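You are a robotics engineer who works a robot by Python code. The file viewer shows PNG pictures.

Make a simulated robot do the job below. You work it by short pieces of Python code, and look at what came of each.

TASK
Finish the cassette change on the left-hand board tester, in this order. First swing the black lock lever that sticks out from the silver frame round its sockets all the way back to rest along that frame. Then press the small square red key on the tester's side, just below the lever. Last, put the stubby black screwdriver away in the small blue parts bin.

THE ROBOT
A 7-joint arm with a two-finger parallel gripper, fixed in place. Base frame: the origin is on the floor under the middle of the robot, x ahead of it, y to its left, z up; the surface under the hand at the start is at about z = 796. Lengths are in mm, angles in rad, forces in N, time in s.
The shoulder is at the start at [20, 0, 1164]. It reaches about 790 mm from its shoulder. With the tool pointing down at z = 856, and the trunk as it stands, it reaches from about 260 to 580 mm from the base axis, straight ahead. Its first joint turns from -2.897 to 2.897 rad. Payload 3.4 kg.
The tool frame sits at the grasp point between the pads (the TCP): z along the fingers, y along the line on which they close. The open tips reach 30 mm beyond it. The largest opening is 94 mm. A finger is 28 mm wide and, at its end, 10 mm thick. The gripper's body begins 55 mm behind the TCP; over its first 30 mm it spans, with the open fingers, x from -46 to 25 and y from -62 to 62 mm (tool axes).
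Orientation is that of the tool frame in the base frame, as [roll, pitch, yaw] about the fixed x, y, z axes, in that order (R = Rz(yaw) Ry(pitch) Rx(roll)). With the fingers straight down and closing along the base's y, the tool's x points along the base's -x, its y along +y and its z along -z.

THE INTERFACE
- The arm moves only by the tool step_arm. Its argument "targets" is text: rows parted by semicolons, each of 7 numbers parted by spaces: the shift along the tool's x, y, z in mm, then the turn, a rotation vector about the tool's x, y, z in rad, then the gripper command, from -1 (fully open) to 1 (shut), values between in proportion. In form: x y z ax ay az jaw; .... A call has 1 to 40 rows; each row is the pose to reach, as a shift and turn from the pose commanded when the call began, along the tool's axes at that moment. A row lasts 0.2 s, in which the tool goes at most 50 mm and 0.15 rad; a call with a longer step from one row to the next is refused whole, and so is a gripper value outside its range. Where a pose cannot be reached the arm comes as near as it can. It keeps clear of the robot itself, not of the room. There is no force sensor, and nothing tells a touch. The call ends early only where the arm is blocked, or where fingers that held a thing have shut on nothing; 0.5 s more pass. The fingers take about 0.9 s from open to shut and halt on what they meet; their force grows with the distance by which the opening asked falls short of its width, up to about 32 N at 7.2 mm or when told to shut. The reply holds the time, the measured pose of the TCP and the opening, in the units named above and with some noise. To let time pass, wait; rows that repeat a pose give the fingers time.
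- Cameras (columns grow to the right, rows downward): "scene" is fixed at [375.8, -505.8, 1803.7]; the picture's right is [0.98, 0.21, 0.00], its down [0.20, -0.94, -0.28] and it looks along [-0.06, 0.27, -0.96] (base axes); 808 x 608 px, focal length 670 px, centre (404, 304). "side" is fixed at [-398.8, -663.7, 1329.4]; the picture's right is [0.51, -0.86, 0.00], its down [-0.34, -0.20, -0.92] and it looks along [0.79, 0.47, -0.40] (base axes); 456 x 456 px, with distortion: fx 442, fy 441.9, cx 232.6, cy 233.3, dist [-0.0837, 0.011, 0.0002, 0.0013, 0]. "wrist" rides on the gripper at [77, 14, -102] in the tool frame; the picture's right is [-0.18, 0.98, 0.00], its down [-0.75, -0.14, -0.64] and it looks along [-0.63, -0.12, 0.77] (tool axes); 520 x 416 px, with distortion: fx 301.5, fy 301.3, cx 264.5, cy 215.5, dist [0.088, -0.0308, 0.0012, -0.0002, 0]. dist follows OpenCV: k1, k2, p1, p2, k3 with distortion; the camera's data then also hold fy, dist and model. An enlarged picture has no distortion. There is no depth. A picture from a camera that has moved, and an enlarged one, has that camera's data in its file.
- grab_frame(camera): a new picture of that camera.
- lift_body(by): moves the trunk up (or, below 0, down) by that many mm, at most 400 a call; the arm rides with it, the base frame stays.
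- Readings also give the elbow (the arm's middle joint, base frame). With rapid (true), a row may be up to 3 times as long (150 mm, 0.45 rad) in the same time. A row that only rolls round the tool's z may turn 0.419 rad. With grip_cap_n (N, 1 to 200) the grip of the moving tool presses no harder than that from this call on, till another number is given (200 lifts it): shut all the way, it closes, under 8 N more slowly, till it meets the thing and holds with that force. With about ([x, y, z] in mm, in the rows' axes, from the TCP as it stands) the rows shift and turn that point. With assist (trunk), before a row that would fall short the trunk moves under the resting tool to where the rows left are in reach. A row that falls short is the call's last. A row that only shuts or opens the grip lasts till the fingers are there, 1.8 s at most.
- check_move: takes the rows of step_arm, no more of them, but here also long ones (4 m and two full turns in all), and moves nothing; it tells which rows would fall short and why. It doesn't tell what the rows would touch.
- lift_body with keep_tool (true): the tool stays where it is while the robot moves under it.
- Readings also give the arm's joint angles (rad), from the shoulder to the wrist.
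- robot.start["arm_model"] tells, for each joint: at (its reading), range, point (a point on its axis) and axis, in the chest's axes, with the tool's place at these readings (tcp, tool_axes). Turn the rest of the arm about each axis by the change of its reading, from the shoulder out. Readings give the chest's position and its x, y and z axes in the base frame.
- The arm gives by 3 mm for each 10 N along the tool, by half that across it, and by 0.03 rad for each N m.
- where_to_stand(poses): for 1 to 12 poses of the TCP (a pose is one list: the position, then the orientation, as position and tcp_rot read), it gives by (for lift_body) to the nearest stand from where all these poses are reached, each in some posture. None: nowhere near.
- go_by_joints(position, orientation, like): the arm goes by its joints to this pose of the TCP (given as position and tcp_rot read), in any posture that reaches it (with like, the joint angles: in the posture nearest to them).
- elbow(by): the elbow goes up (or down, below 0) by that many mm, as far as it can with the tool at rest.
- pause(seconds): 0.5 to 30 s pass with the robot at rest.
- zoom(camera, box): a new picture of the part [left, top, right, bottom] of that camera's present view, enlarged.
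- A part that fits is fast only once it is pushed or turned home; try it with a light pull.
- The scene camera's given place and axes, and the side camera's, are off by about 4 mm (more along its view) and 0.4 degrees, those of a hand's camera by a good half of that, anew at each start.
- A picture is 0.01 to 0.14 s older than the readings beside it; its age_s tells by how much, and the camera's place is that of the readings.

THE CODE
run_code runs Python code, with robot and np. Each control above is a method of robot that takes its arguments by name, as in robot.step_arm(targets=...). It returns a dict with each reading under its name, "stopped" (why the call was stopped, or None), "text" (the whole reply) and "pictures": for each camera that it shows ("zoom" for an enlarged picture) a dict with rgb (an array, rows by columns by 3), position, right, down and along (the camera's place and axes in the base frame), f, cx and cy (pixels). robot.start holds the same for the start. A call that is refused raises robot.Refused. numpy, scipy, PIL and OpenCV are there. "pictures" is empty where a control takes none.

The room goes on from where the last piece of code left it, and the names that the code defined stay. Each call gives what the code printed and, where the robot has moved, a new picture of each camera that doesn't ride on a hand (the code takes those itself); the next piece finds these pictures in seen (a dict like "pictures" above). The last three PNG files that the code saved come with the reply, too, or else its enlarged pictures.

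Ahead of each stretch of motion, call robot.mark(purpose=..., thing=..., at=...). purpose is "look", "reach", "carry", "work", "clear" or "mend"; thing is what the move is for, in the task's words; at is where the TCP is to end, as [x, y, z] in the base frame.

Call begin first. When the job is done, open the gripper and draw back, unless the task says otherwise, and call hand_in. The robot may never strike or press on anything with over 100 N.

Request:
begin()

```text
The code runs in /workdir/runs/start0.
time_s: 0.0
position: [75.1, -337.1, 1215.1]
tcp_rot: [-3.141, 0.0, -3.141]
opening: 94.0
joint angles: [1.337, 0.169, -0.096, 1.747, -0.047, 1.225, -1.386]
elbow: [36.2, -88.7, 1476.2]
trunk travel left (down, up): [-283.0, 102.0]
chest position: [-1.0, 0.1, 1162.7]
chest axes: [[1.0, 0.0002, -0.0003], [-0.0002, 1.0, 0.0003], [0.0003, -0.0003, 1.0]]
at 0 s; pictures: scene, side
```

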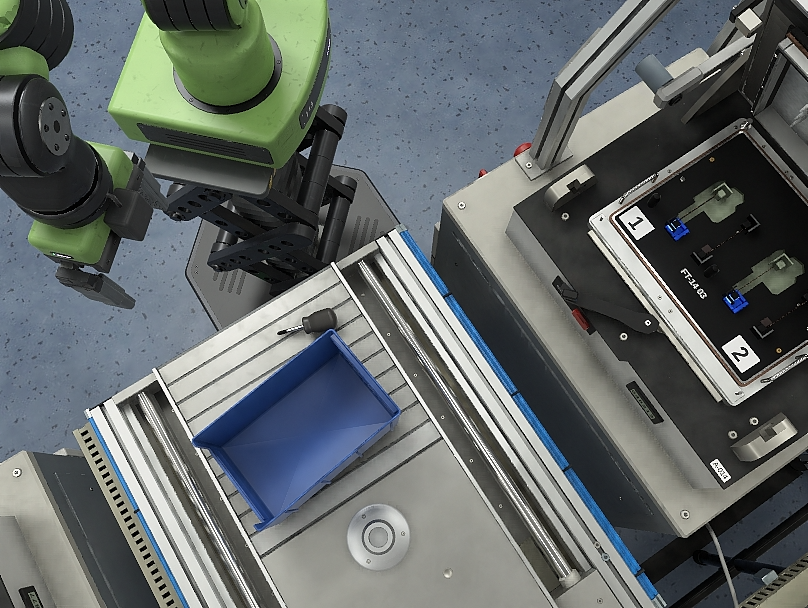

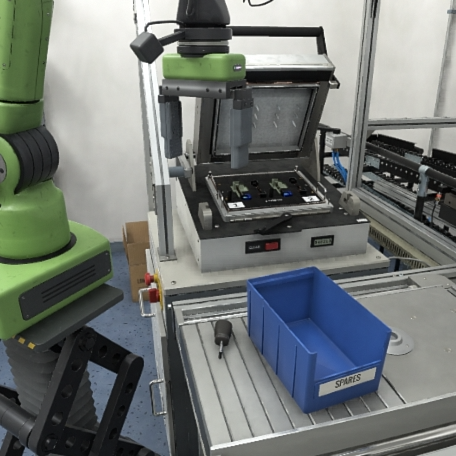

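```python
import json
from PIL import Image
for k,v in robot.start.items():
    if k!='pictures': print(k, v)
for k,p in robot.start['pictures'].items():
    print(k,{a:b for a,b in p.items() if a!='rgb'})
z1=robot.zoom(camera='scene',box=[520,230,700,365])
z2=robot.zoom(camera='side',box=[200,170,340,275])
z3=robot.zoom(camera='scene',box=[180,280,420,540])
for z in (z1,z2,z3):
    p=z['pictures']['zoom']; print({a:b for a,b in p.items() if a!='rgb'}, p['rgb'].shape)
```

```text
stopped None
text time_s: 0.0
position: [75.1, -337.1, 1215.1]
tcp_rot: [-3.141, 0.0, -3.141]
opening: 94.0
joint angles: [1.337, 0.169, -0.096, 1.747, -0.047, 1.225, -1.386]
elbow: [36.2, -88.7, 1476.2]
trunk travel left (down, up): [-283.0, 102.0]
chest position: [-1.0, 0.1, 1162.7]
chest axes: [[1.0, 0.0002, -0.0003], [-0.0002, 1.0, 0.0003], [0.0003, -0.0003, 1.0]]
time_s 0.0
position [75.1, -337.1, 1215.1]
tcp_rot [-3.141, 0.0, -3.141]
opening 94.0
joint angles [1.337, 0.169, -0.096, 1.747, -0.047, 1.225, -1.386]
elbow [36.2, -88.7, 1476.2]
trunk travel left (down, up) [-283.0, 102.0]
chest position [-1.0, 0.1, 1162.7]
chest axes [[1.0, 0.0002, -0.0003], [-0.0002, 1.0, 0.0003], [0.0003, -0.0003, 1.0]]
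arm_model {'at': [1.33692, 0.16947, -0.09512, 1.74795, -0.0473, 1.22452, -1.38632], 'range': [[-2.86234, 2.86234], [-1.46608, 2.05949], [-2.56563, 2.56563], [0.03491, 2.56563], [-1.46608, 1.46608], [-2.00713, 2.00713], [-3.00197, 3.00197]], 'point': [[19.7, 0.3, -153.5], [19.7, 0.3, 0.8], [23.4, -15.5, 96.0], [36.8, -86.0, 312.3], [62.3, -270.3, 282.0], [74.7, -336.7, 257.7], [74.7, -336.7, 187.7]], 'axis': [[0.0003, -0.0003, -1.0], [0.9728, 0.2318, 0.0002], [0.0388, -0.1637, 0.9857], [0.9901, 0.1396, -0.0158], [-0.062, 0.3333, -0.9408], [0.983, 0.1836, 0.0003], [0.0003, -0.0003, -1.0]], 'slides': [False, False, False, False, False, False, False], 'tcp': [74.8, -336.7, 52.7], 'tool_axes': [[-1.0, -0.0002, -0.0003], [-0.0002, 1.0, -0.0003], [0.0003, -0.0003, -1.0]]}
scene {'position': array([ 375.8, -505.8, 1803.7]), 'right': array([0.9779, 0.2092, 0.    ]), 'down': array([ 0.2009, -0.939 , -0.279 ]), 'along': array([-0.0584,  0.2728, -0.9603]), 'f': 669.6, 'cx': 404.0, 'cy': 304.0, 'age_s': 0.071}
wrist {'position': array([-9.0000e-01, -3.2340e+02,  1.3163e+03]), 'right': array([ 1.831e-01,  9.831e-01, -2.000e-04]), 'down': array([ 0.7537, -0.1403,  0.6421]), 'along': array([ 0.6312, -0.1178, -0.7667]), 'f': 301.5, 'cx': 264.5, 'cy': 215.5, 'fy': 301.3, 'dist': array([ 0.088 , -0.0308,  0.0012, -0.0002,  0.    ]), 'model': 'radial', 'age_s': 0.097}
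side {'position': array([-398.8, -663.7, 1329.4]), 'right': array([ 0.5111, -0.8595,  0.    ]), 'down': array([-0.3428, -0.2039, -0.917 ]), 'along': array([ 0.7882,  0.4687, -0.3989]), 'f': 442.0, 'cx': 232.6, 'cy': 233.3, 'fy': 441.9, 'dist': array([-0.0837,  0.011 ,  0.0002,  0.0013,  0.    ]), 'model': 'radial', 'age_s': 0.102}
{'position': array([ 375.8, -505.8, 1803.7]), 'right': array([0.9779, 0.2092, 0.    ]), 'down': array([ 0.2009, -0.939 , -0.279 ]), 'along': array([-0.0584,  0.2728, -0.9603]), 'f': 3005.6, 'cx': -520.7, 'cy': 333.2, 'age_s': 0.071} (608, 808, 3)
{'position': array([-398.8, -663.7, 1329.4]), 'right': array([ 0.5111, -0.8595,  0.    ]), 'down': array([-0.3428, -0.2039, -0.917 ]), 'along': array([ 0.7882,  0.4687, -0.3989]), 'f': 1431.7, 'cx': 106.0, 'cy': 263.3, 'age_s': 0.102} (456, 456, 3)
{'position': array([ 375.8, -505.8, 1803.7]), 'right': array([0.9779, 0.2092, 0.    ]), 'down': array([ 0.2009, -0.939 , -0.279 ]), 'along': array([-0.0584,  0.2728, -0.9603]), 'f': 1565.7, 'cx': 647.2, 'cy': 56.1, 'age_s': 0.071} (608, 808, 3)
at 0 s; pictures: 002_zoom.png, 003_zoom.png, 004_zoom.png
```

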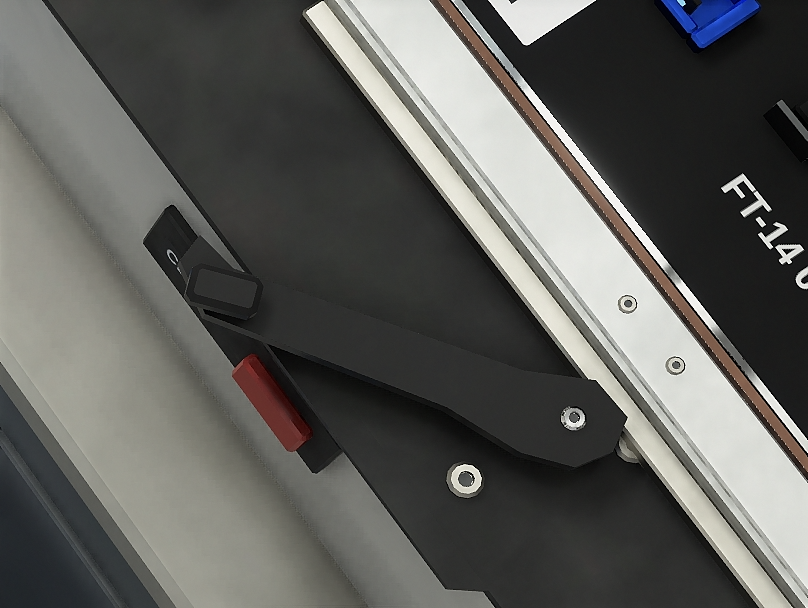

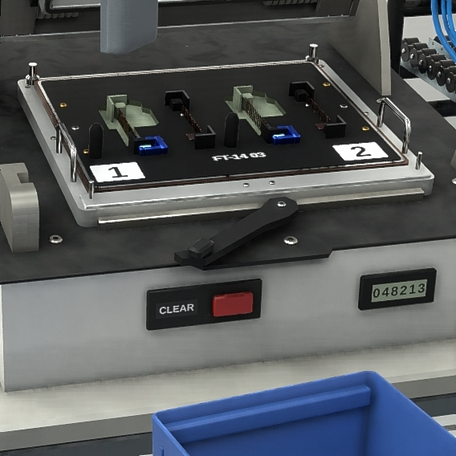

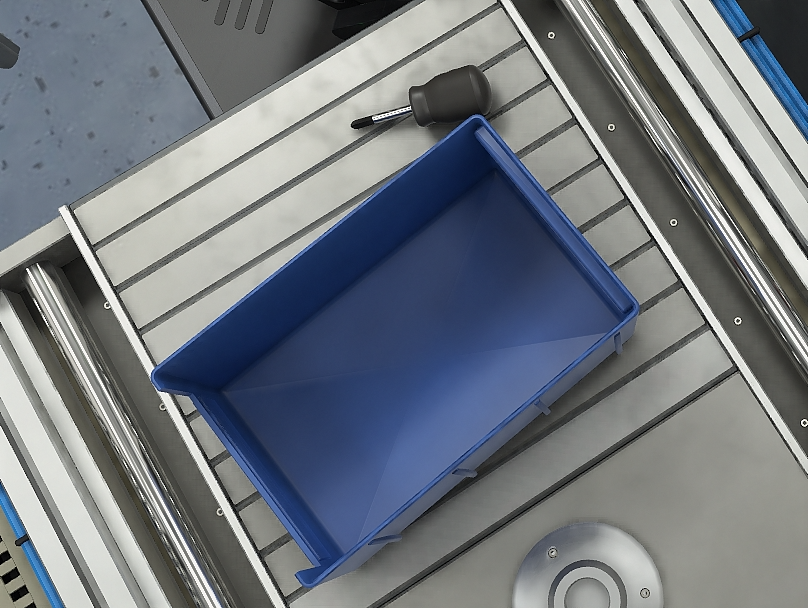

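```python
import cv2
Z={}
def zoom(name,cam,box):
    r=robot.zoom(camera=cam,box=box); Z[name]=r['pictures']['zoom']; return Z[name]
Z['z1']=z1['pictures']['zoom'];Z['z2']=z2['pictures']['zoom'];Z['z3']=z3['pictures']['zoom']
def ray(p,u,v):
    fx=p['f']; fy=p.get('fy',fx)
    if 'dist' in p and p['dist'] is not None:
        K=np.array([[fx,0,p['cx']],[0,fy,p['cy']],[0,0,1.]])
        x,y=cv2.undistortPoints(np.array([[[u,v]]],float),K,np.array(p['dist'],float))[0,0]
    else:
        x,y=(u-p['cx'])/fx,(v-p['cy'])/fy
    d=np.array(p['along'])+x*np.array(p['right'])+y*np.array(p['down'])
    return np.array(p['position'],float),d/np.linalg.norm(d)
def tri(*obs):
    A=np.zeros((3,3));b=np.zeros(3);rs=[]
    for p,u,v in obs:
        o,d=ray(p,u,v);M=np.eye(3)-np.outer(d,d);A+=M;b+=M@o;rs.append((o,M))
    X=np.linalg.solve(A,b)
    return X.round(1),[round(float(np.linalg.norm(M@(X-o))),1) for o,M in rs]
def onz(p,u,v,z):
    o,d=ray(p,u,v);return (o+d*(z-o[2])/d[2]).round(1)
def proj(p,X):
    X=np.array(X,float)-p['position'];x=X@p['right'];y=X@p['down'];z=X@p['along']
    x/=z;y/=z
    if 'dist' in p:
        k1,k2,p1,p2,k3=p['dist'];r2=x*x+y*y;s=1+k1*r2+k2*r2*r2+k3*r2**3
        x,y=x*s+2*p1*x*y+p2*(r2+2*x*x),y*s+p1*(r2+2*y*y)+2*p2*x*y
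    return np.array([p['cx']+p['f']*x,p['cy']+p.get('fy',p['f'])*y])
def save(p,name,s=2,gamma=1.0):
    im=p['rgb'] if isinstance(p,dict) else p
    im=(255*(im/255.)**gamma).astype(np.uint8)
    Image.fromarray(im).resize((int(im.shape[1]*s),int(im.shape[0]*s)),Image.BICUBIC).save(name)
a=zoom('s1','side',[232,196,308,272]); save(a,'a.png',2,0.7)
b=zoom('s2','side',[186,300,262,376]); save(b,'b.png',2,0.8)
w=robot.grab_frame(camera='wrist')['pictures']['wrist'];Z['w0']=w; save(w,'c.png',2)
```

```text
at 0 s; pictures: a.png, b.png, c.png
```

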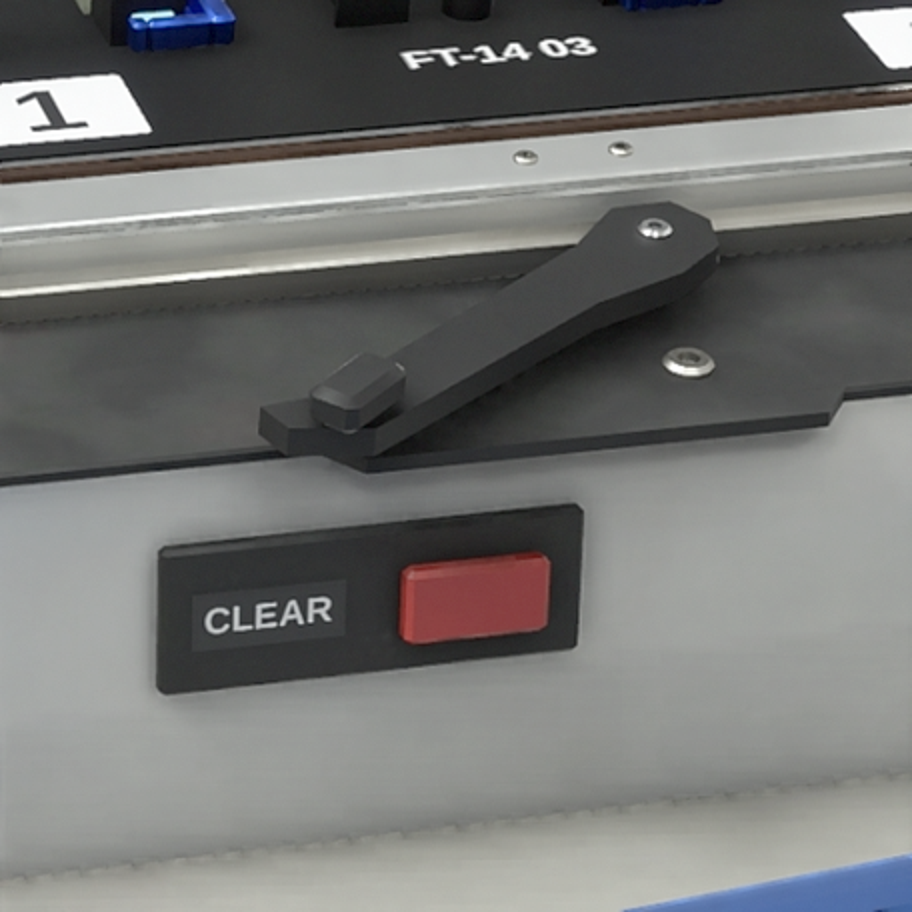

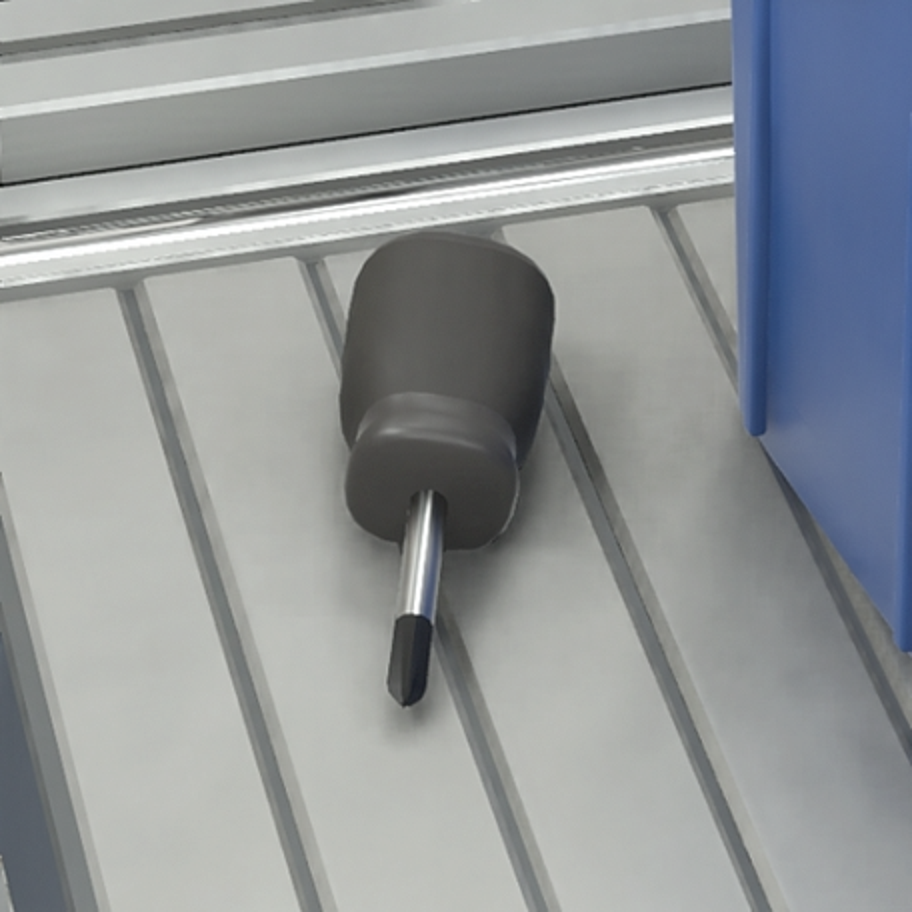

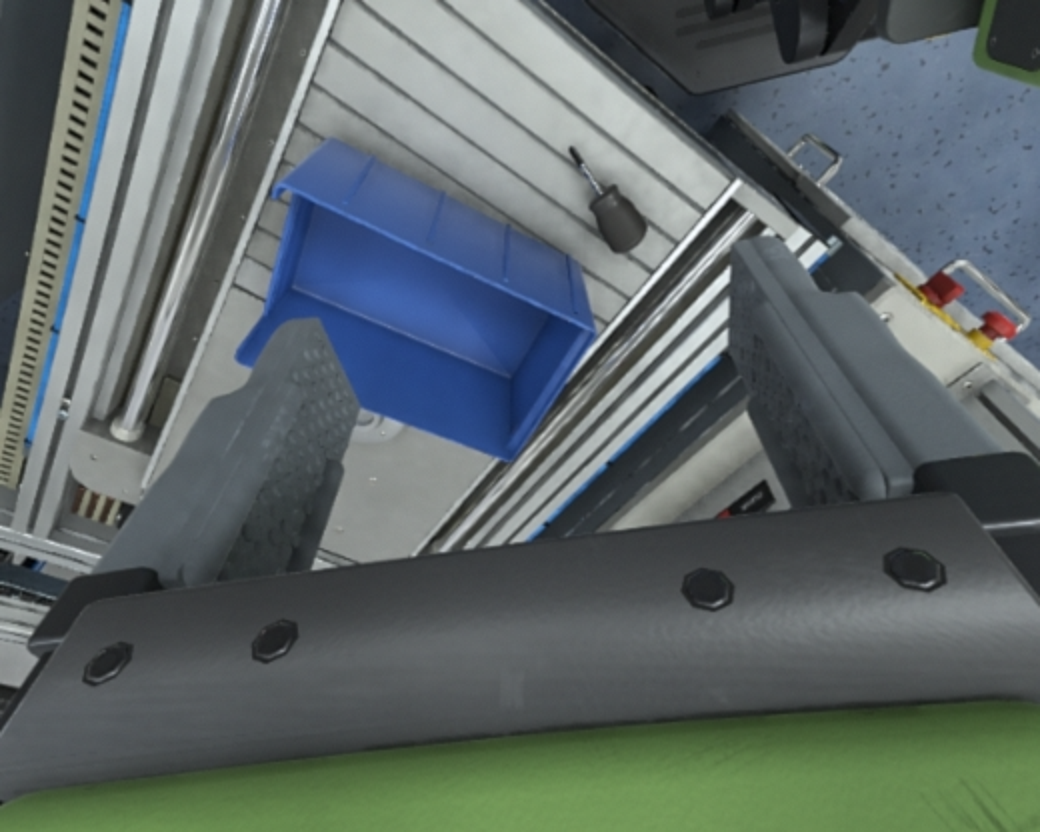

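```python
z1=Z['z1'];s1=Z['s1'];s2=Z['s2'];z3=Z['z3'];z2=Z['z2'];w0=Z['w0']
P={
'pivot':((573.5,417.5),(655,227)),
'screw':((465,479),(688,358)),
'fr1':((627.5,303.5),(525,156)),
'fr2':((675.5,365),(620,148)),
'knobtop':((225,289),(358,377)),
'key_tl':((234,374),(411,574)),
'key_tr':((292,450),(549,559)),
'plate_tl':((166,206),(163,553)),
'plate_tr':((341,452),(583,510)),
'plate_bl':((143,243),(165,694)),
'plate_br':((318,473),(577,648)),
'notch':((445,588),(830,418)),
}
for k,(a,b) in P.items(): print(k,tri((z1,*a),(s1,b[0]/2,b[1]/2)))
print('sd tip',tri((z3,351,125),(s2,407/2,704/2)),tri((z3,351,125),(s2,407/2,704/2),(w0,571/2,147/2)))
print('sd shank',tri((z3,412,111),(s2,428/2,503/2)))
a=zoom('z4','scene',[535,255,635,355]); save(a,'a.png',1.5,0.55)
b=zoom('z5','scene',[430,20,808,400]); save(b,'b.png',1.5,0.7)
c=zoom('s3','side',[130,100,400,370]); save(c,'c.png',2,0.8)
```

```text
pivot (array([ 663.8, -203.4,  886.7]), [3.2, 3.2])
screw (array([ 638.2, -224.4,  867.2]), [3.1, 3.1])
fr1 (array([ 674.2, -164.9,  893.7]), [3.1, 3.1])
fr2 (array([ 691.1, -181.8,  893.4]), [3.1, 3.1])
knobtop (array([ 550.8, -184.1,  885.5]), [3.3, 3.3])
key_tl (array([ 567.4, -192.4,  833. ]), [1.4, 1.4])
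key_tr (array([ 590. , -215. ,  833.2]), [1.9, 1.9])
plate_tl (array([ 536. , -143.7,  840.1]), [4.0, 4.0])
plate_tr (array([ 604.7, -215.3,  839.9]), [2.9, 2.9])
plate_bl (array([ 535.7, -145.3,  805.5]), [3.5, 3.5])
plate_br (array([ 606.5, -214. ,  804.4]), [3.4, 3.4])
notch (array([ 638.3, -259.3,  859.9]), [3.4, 3.4])
sd tip (array([ 136.7, -313.1,  804.5]), [4.7, 4.7]) (array([ 137.8, -314.4,  805.9]), [5.9, 3.9, 3.0])
sd shank (array([ 173.9, -295.3,  809.9]), [3.2, 3.2])
at 0 s; pictures: a.png, b.png, c.png
```

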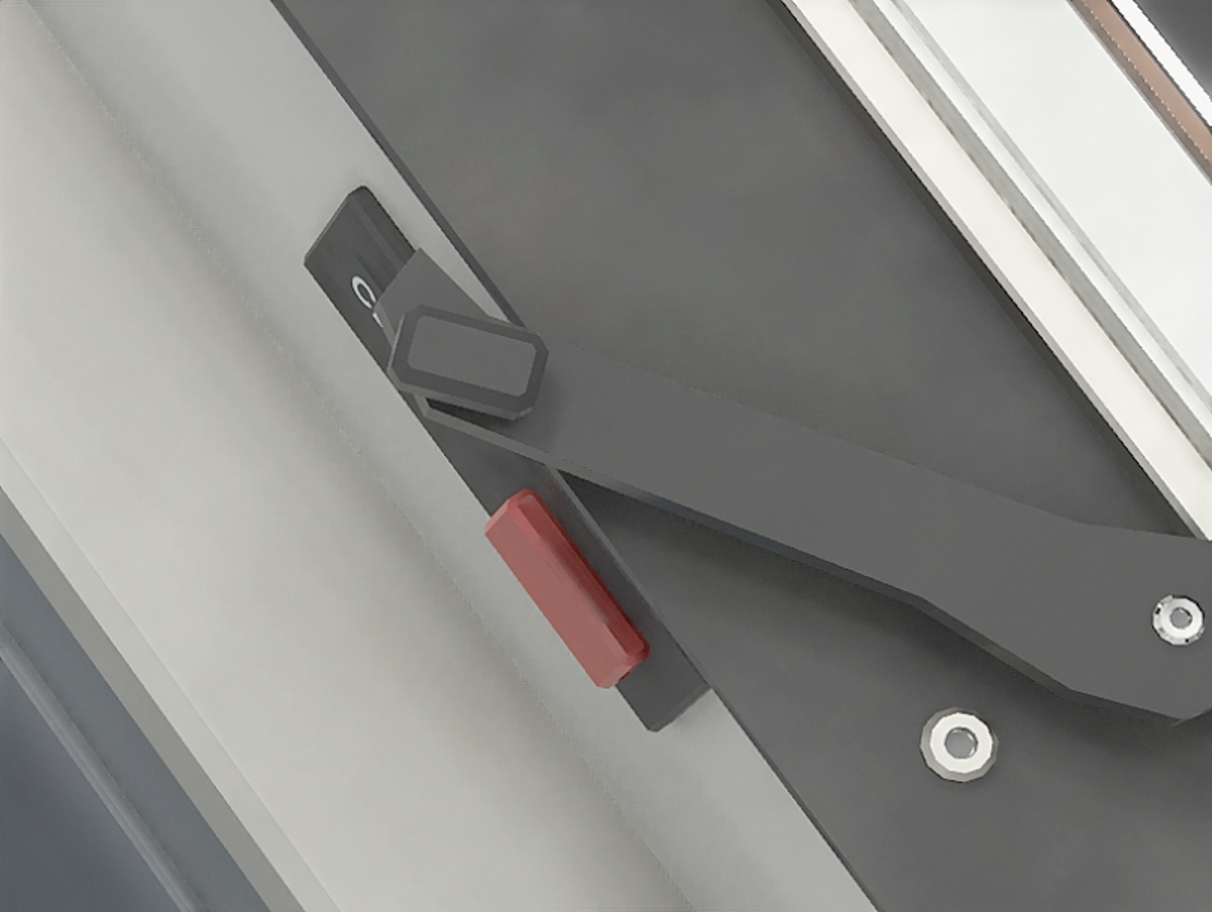

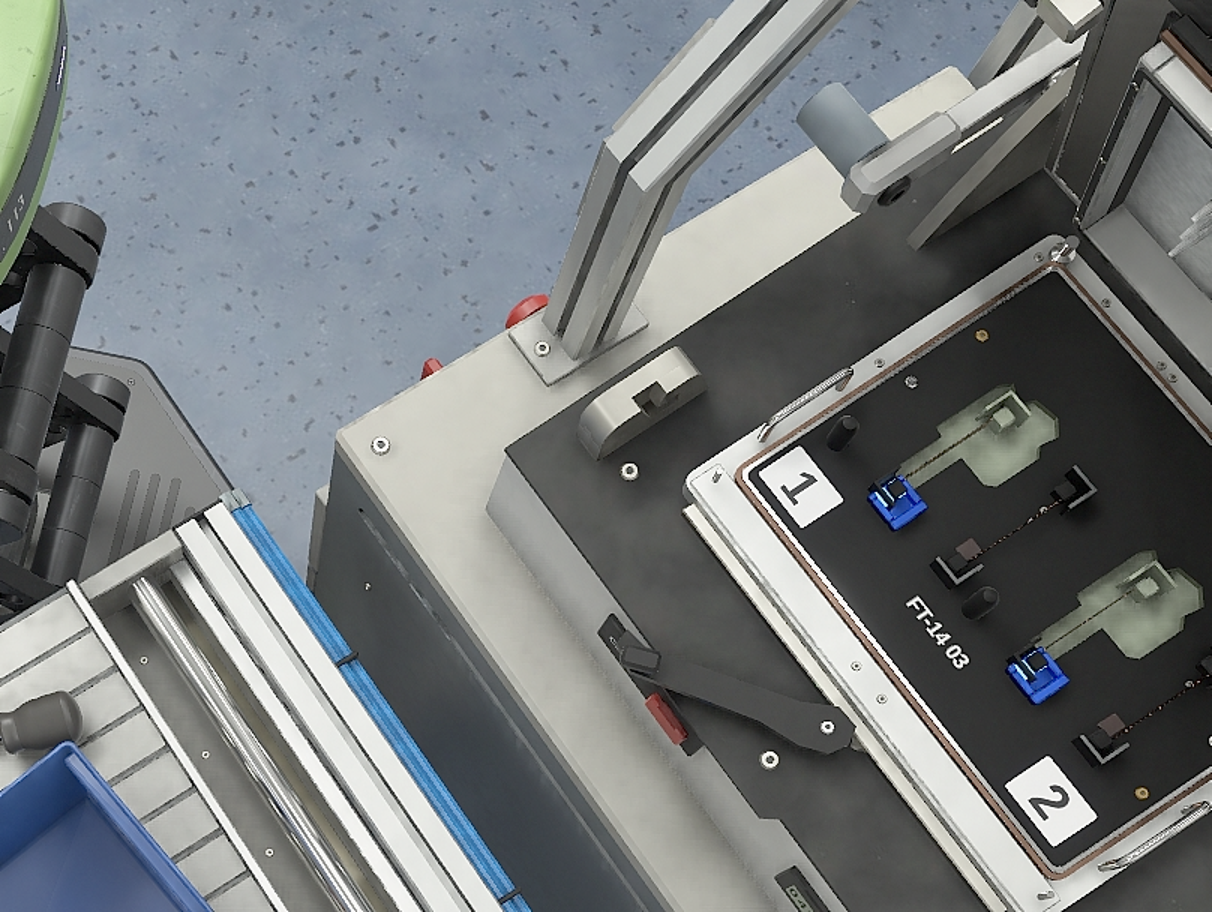

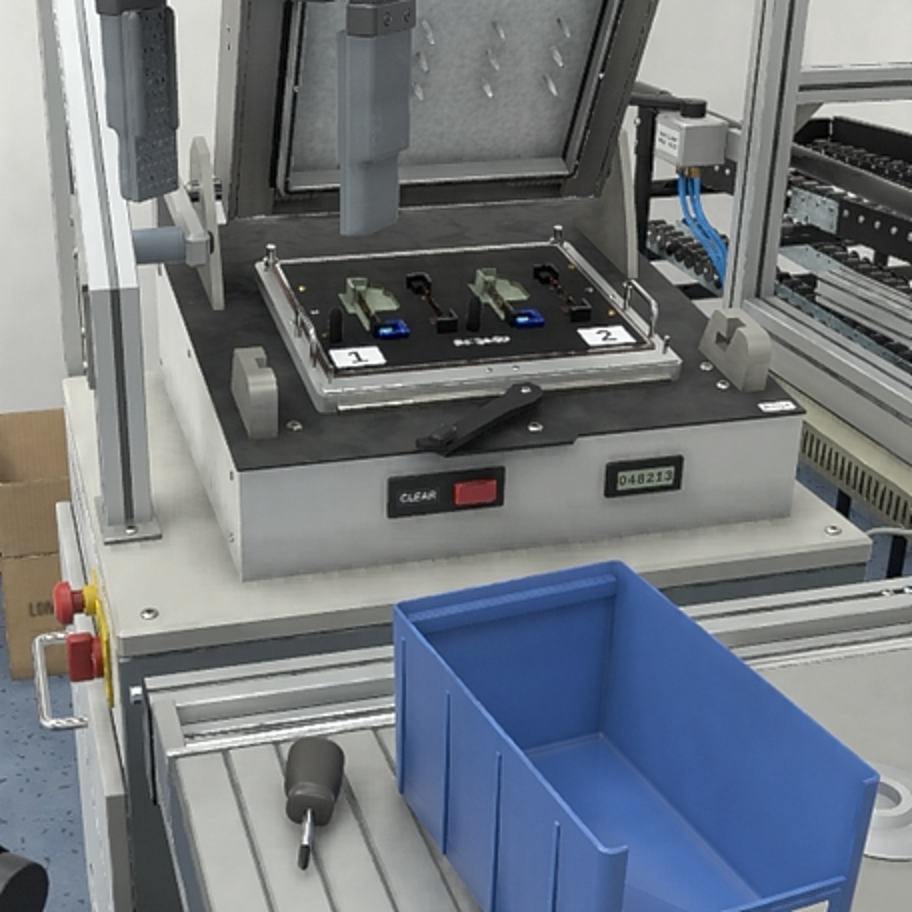

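```python
z4=Z['z4'];z5=Z['z5'];s3=Z['s3']
piv=np.array([663.8,-203.4,0]);U=np.array([1,-1,0])/2**.5;N=np.array([1,1,0])/2**.5;UP=np.array([0,0,1.])
def T(X): d=np.array(X)-piv; return np.array([d@U,d@N,d[2]]).round(1)
for k,(a,b) in {'tipin':((418,249),(262,406)),'tipout':((378,302),(288,428)),'heel':((429,408),(376,432)),'waist':((920,597),(600,303)),'hub':((1072,688),(683,277)),'hubin':((1075,522),(577,245)),
  'knobA':((422,316),(319,387)),'knobB':((407,366),(350,398)),'knobC':((524,396),(395,366)),'knobD':((535,349),(364,355))}.items():
    X,e=tri((z4,a[0]/1.5,a[1]/1.5),(s1,b[0]/2,b[1]/2));print(k,X,e,T(X))
for k,(a,b) in {'ledge screw':((380,444),(149,612)),'post screw':((542,348),(130,530)),'deck screw':((629,470),(294,425)),'deck corner':((504,450),(238,469)),'wall foot':((486,508),(243,580)),'ledge corner':((336,432),(120,638)),'post bend':((643,192),(137,289)),'strip end':((683,511),(338,407)),'pin':((1068,245),(271,245))}.items():
    X,e=tri((z5,a[0]/1.5,a[1]/1.5),(s3,b[0]/2,b[1]/2));print(k,X,e,T(X))
for k,(a,b) in {'bin1':((478,115),(395,604)),'bin2':((639,308),(620,562)),'bin3':((152,376),(606,853)),'bin4':((308,587),(878,775)),'binfloor2':((612,332),(600,735))}.items():
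    X,e=tri((z3,*a),(s3,b[0]/2,b[1]/2));print(k,X,e,T(X))
a=zoom('s4','side',[120,20,280,180]); save(a,'a.png',2,0.7)
b=zoom('z6','scene',[10,130,190,320]); save(b,'b.png',1.5,0.7)
c=zoom('z7','scene',[260,280,360,380]); save(c,'c.png',1.5,0.8)
```

```text
tipin [ 541.6 -165.4  878.1] [3.4, 3.4] [-113.3  -59.5  878.1]
tipout [ 536.8 -174.7  876.5] [3.1, 3.1] [-110.1  -69.5  876.5]
heel [ 547.6 -190.3  875.1] [3.5, 3.5] [-91.4 -72.9 875.1]
waist [ 625.7 -207.1  881.7] [3.5, 3.5] [-24.3 -29.6 881.7]
hub [ 650.6 -216.5  881.4] [3.4, 3.4] [-1.000e-01 -1.860e+01  8.814e+02]
hubin [ 646.8 -191.2  885.6] [3.5, 3.5] [-20.6  -3.4 885.6]
knobA [ 542.5 -178.8  885.1] [3.4, 3.4] [-103.2  -68.4  885.1]
knobB [ 541.4 -187.1  884.6] [3.2, 3.2] [-98.1 -75.  884.6]
knobC [ 559.9 -188.6  885.8] [3.2, 3.2] [-83.9 -63.  885.8]
knobD [ 560.3 -180.8  886.6] [3.1, 3.1] [-89.2 -57.2 886.6]
ledge screw [372.4 -23.6 763.6] [3.9, 3.9] [-333.2  -78.9  763.6]
post screw [471.5  72.8 766.9] [3.4, 3.4] [-331.3   59.3  766.9]
deck screw [528.7 -58.8 871.9] [3.7, 3.7] [-197.8    6.7  871.9]
deck corner [450.6 -57.1 862.3] [3.6, 3.6] [-254.2  -47.3  862.3]
wall foot [453.5 -55.7 762.7] [4.2, 4.2] [-253.1  -44.3  762.7]
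ledge corner [340.6 -18.6 755.7] [5.1, 5.1] [-359.2  -97.9  755.7]
post bend [494.3  67.8 976.9] [3.3, 3.3] [-311.6   71.9  976.9]
strip end [563.5 -81.4 879.8] [2.3, 2.3] [-157.2   15.3  879.8]
pin [754.4 108.9 944.9] [2.0, 2.0] [-156.8  284.9  944.9]
bin1 [ 235.1 -314.5  921.4] [4.1, 4.1] [-224.6 -381.7  921.4]
bin2 [ 349.6 -404.1  920.1] [4.5, 4.5] [ -80.3 -364.1  920.1]
bin3 [  93.3 -496.7  920.5] [3.9, 3.9] [-196.  -610.8  920.5]
bin4 [ 207.4 -585.2  922.1] [3.5, 3.5] [ -52.8 -592.7  922.1]
binfloor2 [ 332.3 -407.8  808.2] [3.3, 3.3] [ -89.9 -378.9  808.2]
at 0 s; pictures: a.png, b.png, c.png
```

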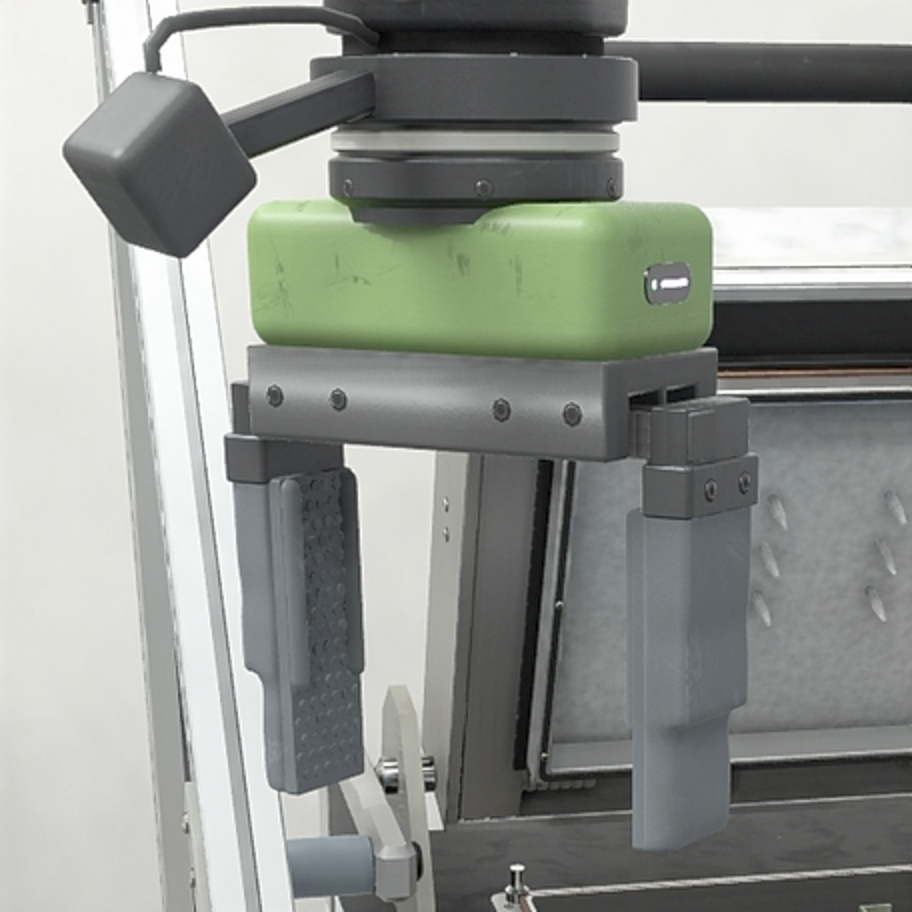

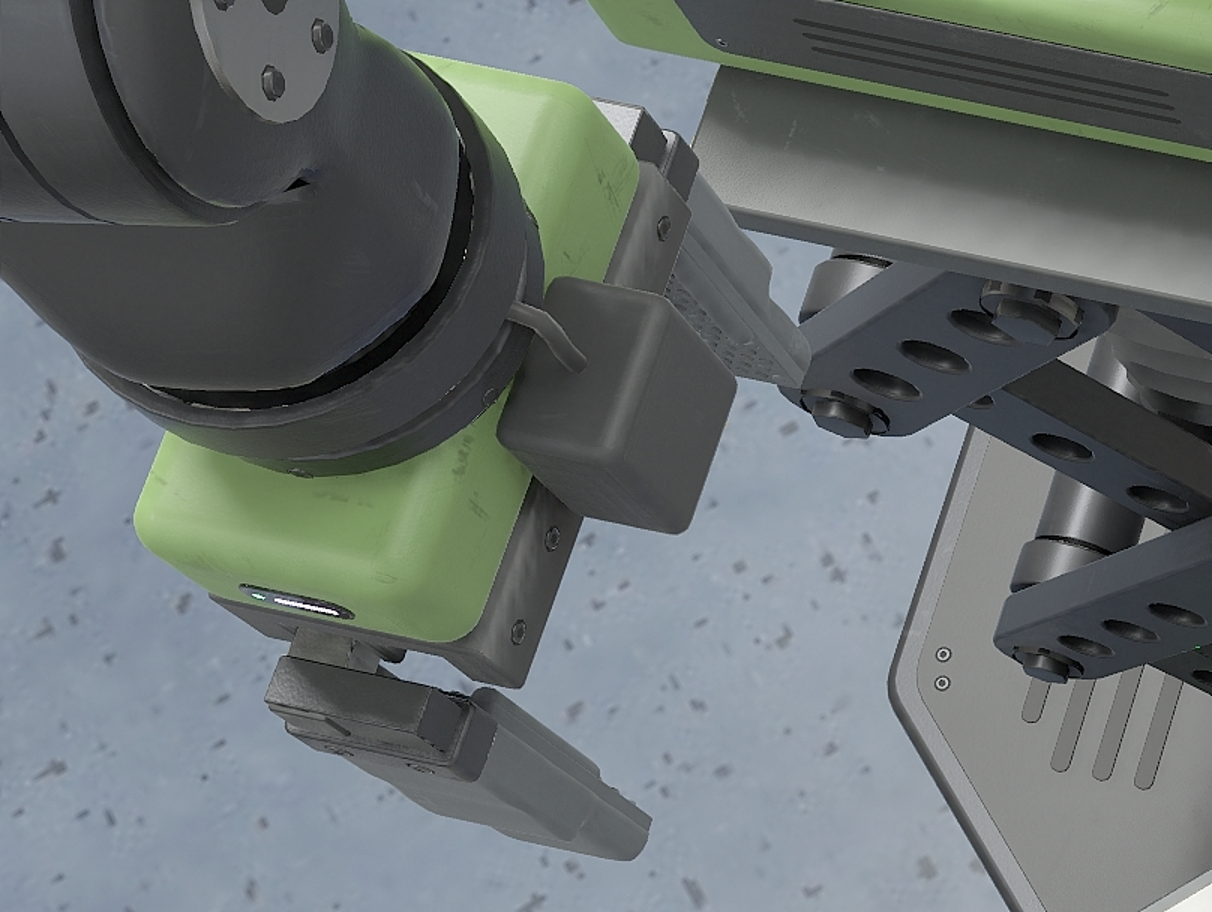

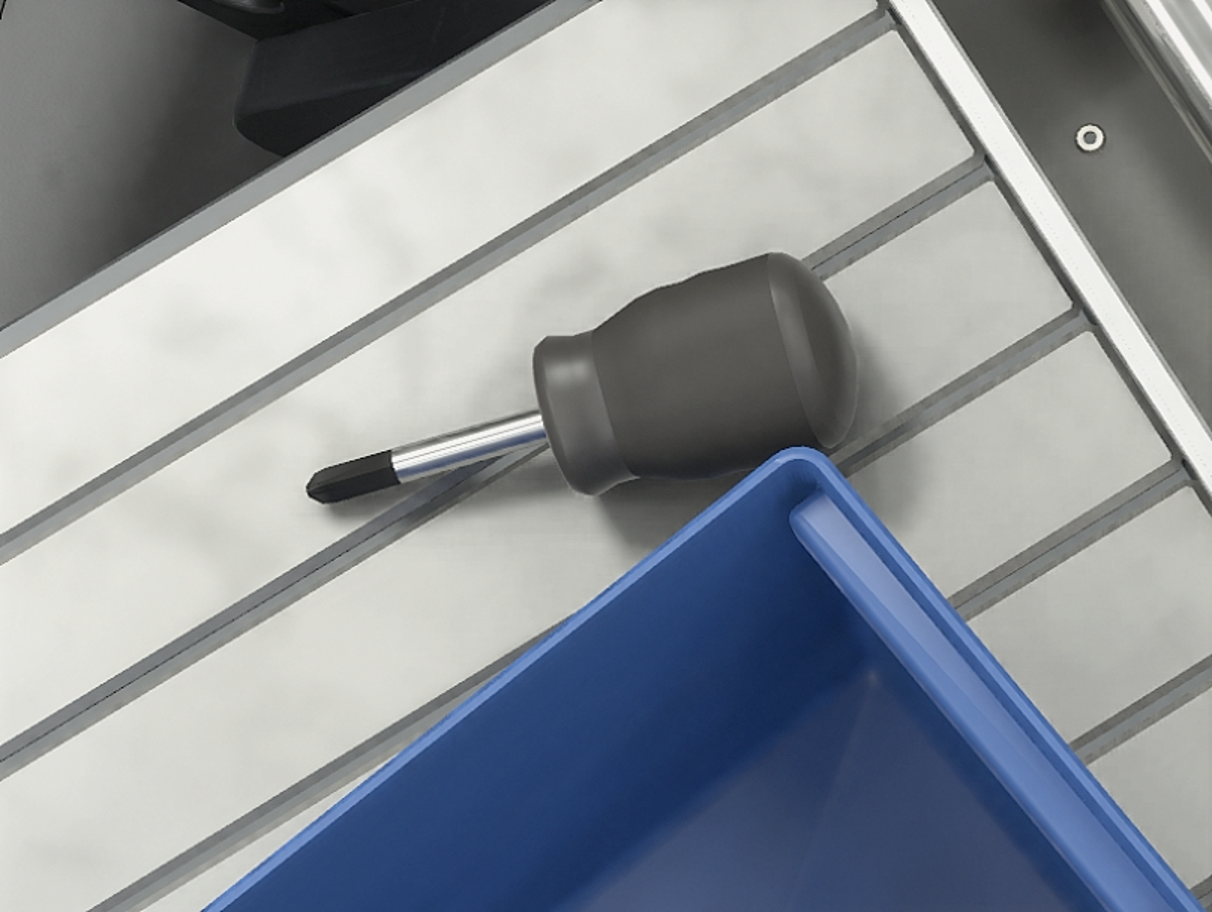

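```python
from scipy.spatial.transform import Rotation as Rot, Slerp, RotationSpline
from scipy.interpolate import CubicSpline, PchipInterpolator
def Rof(r): return Rot.from_euler('xyz',r['tcp_rot']).as_matrix()
cmd={'p':np.array([75.,-337.,1215.]),'R':np.diag([-1.,1,-1])}
def W(u,n,z): return piv+u*U+n*N+z*UP
def Rtilt(yaw,th,side=0):
    yaw,th,side=np.radians([yaw,th,side])
    n=np.array([np.cos(yaw),np.sin(yaw),0]);z=n*np.sin(th)-UP*np.cos(th);x=-n*np.cos(th)-UP*np.sin(th)
    R=np.c_[x,np.cross(z,x),z]
    return Rot.from_rotvec(-n*side).as_matrix()@R
def rows(poses,base=None):
    b=base or cmd;out=[]
    for p,R,j in poses:
        d=b['R'].T@(p-b['p']);rv=Rot.from_matrix(b['R'].T@R).as_rotvec()
        out.append(' '.join(f'{v:.2f}' for v in d)+' '+' '.join(f'{v:.5f}' for v in rv)+f' {j:.3f}')
    return '; '.join(out)
LOG=[]
def go(poses,**kw):
    r=robot.step_arm(targets=rows(poses),**kw)
    cmd['p'],cmd['R']=poses[-1][0].copy(),poses[-1][1].copy()
    LOG.append(r)
    print(r['text']);print('stopped',r['stopped'],'err',(np.array(r['position'])-cmd['p']).round(1),'rot err',Rot.from_matrix(cmd['R'].T@Rof(r)).as_rotvec().round(4))
    return r
def ease(n,a=0.3):
    t=np.linspace(0,1,2001);v=np.minimum(1,np.minimum(t,1-t)/a);v=np.sin(v*np.pi/2)
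    s=np.cumsum(v);s=(s-s[0])/(s[-1]-s[0]);return np.interp(np.arange(1,n+1)/n,t,s)
def bez(pts,R0,R1,j,n,a=0.3,rs=(0,1)):
    from math import comb
    pts=np.array(pts,float);m=len(pts)-1;t=np.linspace(0,1,1001)
    C=sum(comb(m,i)*(t**i*(1-t)**(m-i))[:,None]*pts[i] for i in range(m+1))
    L=np.r_[0,np.cumsum(np.linalg.norm(np.diff(C,axis=0),axis=1))]
    sl=Slerp([0,1],Rot.from_matrix([R0,R1]));out=[]
    for s in ease(n,a):
        p=np.array([np.interp(s*L[-1],L,C[:,k]) for k in range(3)])
        q=np.clip((s-rs[0])/(rs[1]-rs[0]),0,1)
        if rs!=(0,1): q=q*q*(3-2*q)
        out.append((p,sl(q).as_matrix(),j(s) if callable(j) else j))
    return out
def steps(poses):
    P=[cmd['p']]+[p[0] for p in poses];R=[cmd['R']]+[p[1] for p in poses]
    return max(np.linalg.norm(P[i+1]-P[i]) for i in range(len(poses))),max(Rot.from_matrix(R[i].T@R[i+1]).magnitude() for i in range(len(poses)))
def pose6(p,R): return [*map(float,p),*map(float,Rot.from_matrix(R).as_euler('xyz'))]
deck=lambda n:869.4+0.15*n
for th in (10,15,20):
    RL=Rtilt(45,th);cor=np.array([-11,10,30.])
    pre=W(-73.5,-75.6,deck(-75.6)+7)-RL@cor; end=W(-103,-5,deck(-5)+7)-RL@cor
    above=pre-RL[:,2]*50
    RK=Rtilt(45,35);key=W(-60,-56,822)-RK@np.array([-11,0,30.])
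    RS=Rtilt(26,25,10);sd=np.array([197,-284,811.])-RS[:,2]*20
    print(th,above,pre,end,key)
    print(robot.check_move(targets=rows([(above,RL,1),(pre,RL,1),(end,RL,1),(pre,RL,1),(key,RK,1),(sd+[0,0,170],RS,0),(sd,RS,0)]))['text'])
    print(robot.where_to_stand(poses=[pose6(above,RL),pose6(end,RL),pose6(key,RK),pose6(sd,RS)])['text'])
```

```text
10 [ 547.95841578 -229.43902301  941.93449029] [ 554.09780597 -223.29963281  892.69410264] [ 583.15989468 -152.51824402  903.28410264] [ 563.23671213 -219.11047412  840.26522053]
every row is in reach
by: None
15 [ 543.28729086 -234.11014792  939.48705661] [ 552.43792596 -224.95951283  891.19076529] [ 581.50001467 -154.17812403  901.78076529] [ 563.23671213 -219.11047412  840.26522053]
every row is in reach
by: None
20 [ 538.78477246 -238.61266633  936.47318809] [ 550.87701059 -226.5204282   889.48855705] [ 579.9390993  -155.7390394   900.07855705] [ 563.23671213 -219.11047412  840.26522053]
every row is in reach
by: None
at 0 s; pictures: scene, side
```

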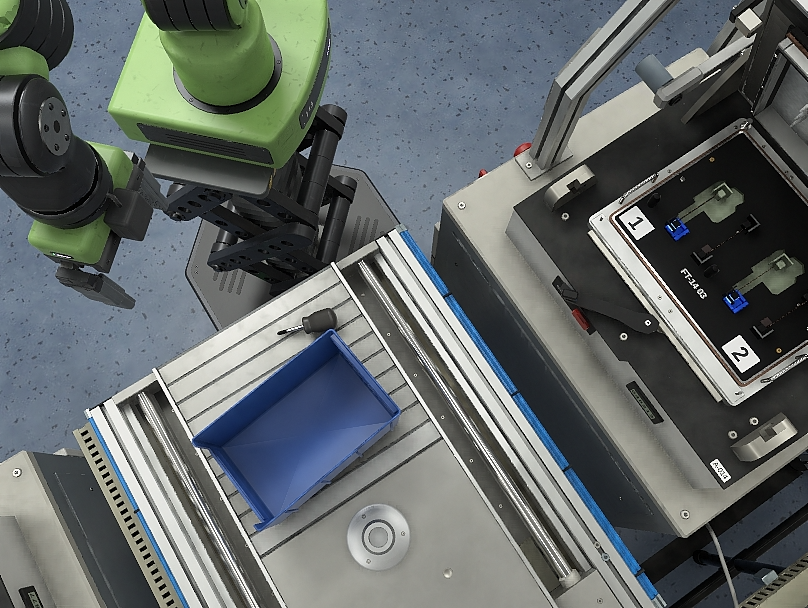

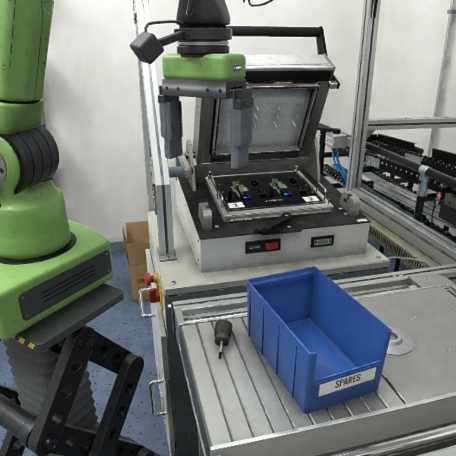

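```python
side=robot.start['pictures']['side'];scene=robot.start['pictures']['scene']
def onplane(p,u,v,n,c):
    o,d=ray(p,u,v);return o+d*((c-o)@n)/(d@n)
for uv in [(334,68),(322,30),(318,150)]:
    for u in (170,210): print(uv,T(onplane(side,*uv,U,W(u,0,0))))
print('post top in scene',T(onplane(scene,660,0,U,W(-311,0,0))), T(onplane(side,145,0,U,W(-311,0,0))))
RL=Rtilt(45,15);pre=W(-73.5,-75.6,deck(-75.6)+7)-RL@cor; end=W(-103,-5,deck(-5)+7)-RL@cor;above=pre-RL[:,2]*50
for nm,ps in dict(above=pose6(above,RL),end=pose6(end,RL),key=pose6(key,RK),sd=pose6(sd,RS),sdv=pose6([197,-284,830],Rtilt(26,0)),sd2=pose6([190,-284,830],Rtilt(35,30)),sd3=pose6([195,-278,830],Rtilt(26,0,15))).items():
    print(nm,robot.where_to_stand(poses=[ps])['text'])
print(RS)
path=bez([cmd['p'],[330,-330,1170],above-RL[:,2]*110,above],cmd['R'],RL,lambda s:min(1,-1+3*s),17,a=0.25)
print(steps(path));print(robot.check_move(targets=rows(path+[(pre,RL,1),(end,RL,1),(end+N*15,RL,1)]))['text'])
```

```text
(334, 68) [ 170.   115.6 1268. ]
(334, 68) [ 210.   195.7 1263.9]
(322, 30) [ 170.   210.5 1369.9]
(322, 30) [ 210.   296.9 1372.6]
(318, 150) [ 170.   181.9 1019.5]
(318, 150) [210.  266.4 998.7]
post top in scene [-311.   163.3 1121.2] [-311.   547.4 1469.4]
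above by: None
end by: None
key by: -100.0
sd by: 0.0
sdv by: 0.0
sd2 by: 0.0
sd3 by: 0.0
[[-0.78241335 -0.4317113   0.44883706]
 [-0.46325888  0.88513935  0.04381262]
 [-0.41619774 -0.17364818 -0.89253894]]
(np.float64(41.514299141109014), 0.05935673278286577)
every row is in reach
at 0 s; pictures: scene, side
```

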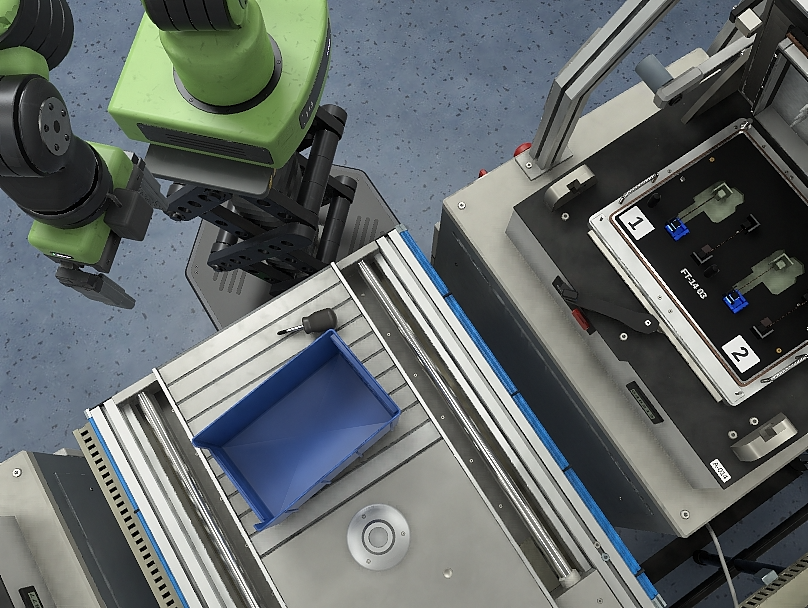

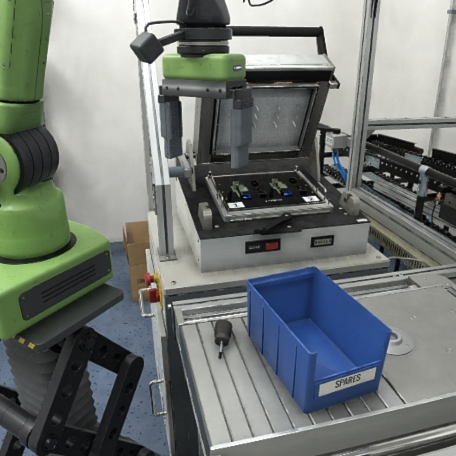

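```python
sh=np.array([19,0,1163.5])
for th,sdl in ((12,12),(15,12),(15,15)):
    RL=Rtilt(45,th,sdl);pre=W(-73.5,-75.6,deck(-75.6)+7)-RL@cor; end=W(-103,-5,deck(-5)+7)-RL@cor;above=pre-RL[:,2]*50
    RK=Rtilt(45,32,sdl);key=W(-60,-56,822)-RK@np.array([-11,0,30.])
    for nm,p,R in (('above',above,RL),('pre',pre,RL),('end',end,RL),('key',key,RK)):
        print(th,sdl,nm,p.round(1),round(np.linalg.norm(p-205*R[:,2]-sh)),robot.where_to_stand(poses=[pose6(p,R)])['text'])
```

```text
12 12 above [ 534.7 -220.   941.4] 507 by: 0.0
12 12 pre [ 549.3 -219.8  893.6] 525 by: 0.0
12 12 end [ 578.4 -149.1  904.2] 525 by: 0.0
12 12 key [ 561.1 -215.5  841.2] 536 by: -100.0
15 12 above [ 532.2 -223.   939.9] 504 by: 0.0
15 12 pre [ 548.4 -221.   892.7] 522 by: -100.0
15 12 end [ 577.5 -150.2  903.3] 521 by: 0.0
15 12 key [ 561.1 -215.5  841.2] 536 by: -100.0
15 15 above [ 529.4 -220.2  939.5] 491 by: 0.0
15 15 pre [ 547.4 -219.9  892.9] 512 by: -100.0
15 15 end [ 576.5 -149.2  903.5] 511 by: 0.0
15 15 key [ 560.3 -214.8  840.9] 528 by: -100.0
at 0 s; pictures: scene, side
```

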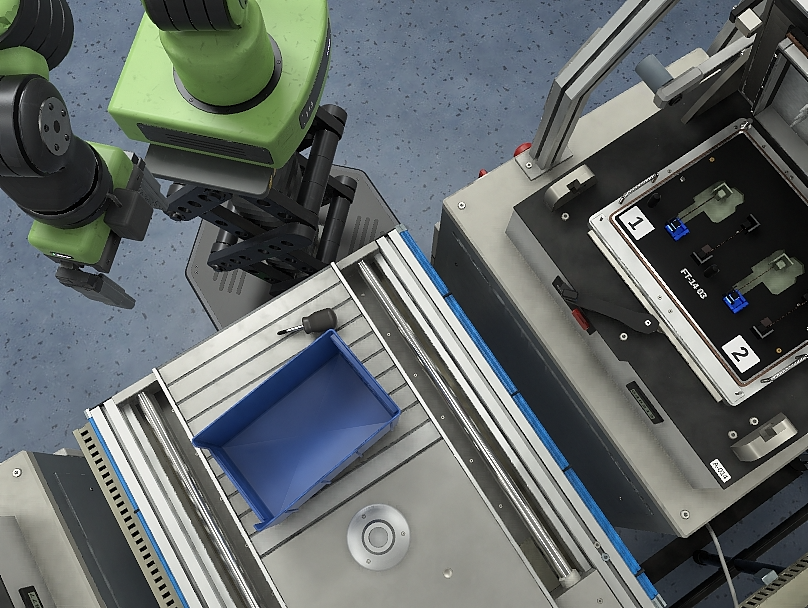

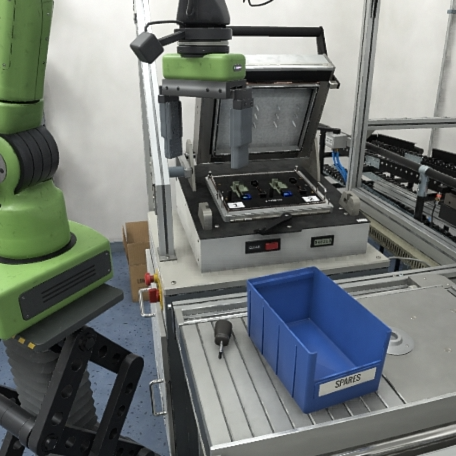

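```python
RL=Rtilt(45,12,11);pre=W(-73.5,-75.6,deck(-75.6)+7)-RL@cor; end=W(-103,-5,deck(-5)+7)-RL@cor;above=pre-RL[:,2]*45-N*8
RK=Rtilt(45,30,11);key=W(-60,-52,822)-RK@np.array([-11,0,30.])
path=bez([cmd['p'],[310,-325,1170],above-RL[:,2]*110,above],cmd['R'],RL,lambda s:min(1,-1+3*s),17,a=0.25)
print(steps(path));c=robot.check_move(targets=rows(path+[(pre,RL,1),(end,RL,1),(end+N*15,RL,1),(pre,RL,1),(key-N*25,RK,1),(key,RK,1)]))['text'];print(c)
if 'every row' in c:
    robot.mark(purpose='reach',thing='black lock lever',at=pre.round(1).tolist())
    r1=go(path)
    w1=robot.grab_frame(camera='wrist')['pictures']['wrist'];Z['w1']=w1;save(w1,'a.png',2,0.6)
    print({a:b for a,b in w1.items() if a!='rgb'})
    save(zoom('z8','scene',[520,230,700,365]),'b.png',1.5,0.6)
    save(zoom('s5','side',[222,160,332,270]),'c.png',2,0.7)
```

```text
(np.float64(40.71187469415255), 0.06120062908825881)
every row is in reach
time_s: 4.5
position: [531.4, -225.6, 939.0]
tcp_rot: [-2.949, 0.203, -2.316]
opening: 0.0
joint angles: [0.567, 1.073, 0.194, 1.269, 0.028, 0.565, -1.318]
elbow: [277.1, -153.1, 1287.2]
joints allow a turn about the tool's z of: [5.411, -2.793]
trunk travel left (down, up): [-283.0, 102.0]
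chest position: [3.1, -0.2, 1162.7]
chest axes: [[1.0, 0.0, -0.0018], [0.0, 1.0, 0.0002], [0.0018, -0.0002, 1.0]]
stopped None err [-0.   0.9  2.3] rot err [-0.0035  0.0026 -0.0002]
{'position': array([ 442.6, -273. , 1017.6]), 'right': array([-0.5611,  0.8149, -0.1452]), 'down': array([0.4225, 0.4329, 0.7963]), 'along': array([ 0.7117,  0.3854, -0.5872]), 'f': 301.5, 'cx': 264.5, 'cy': 215.5, 'fy': 301.3, 'dist': array([ 0.088 , -0.0308,  0.0012, -0.0002,  0.    ]), 'model': 'radial', 'age_s': 0.092}
at 5 s; pictures: scene, side, a.png, b.png, c.png
```

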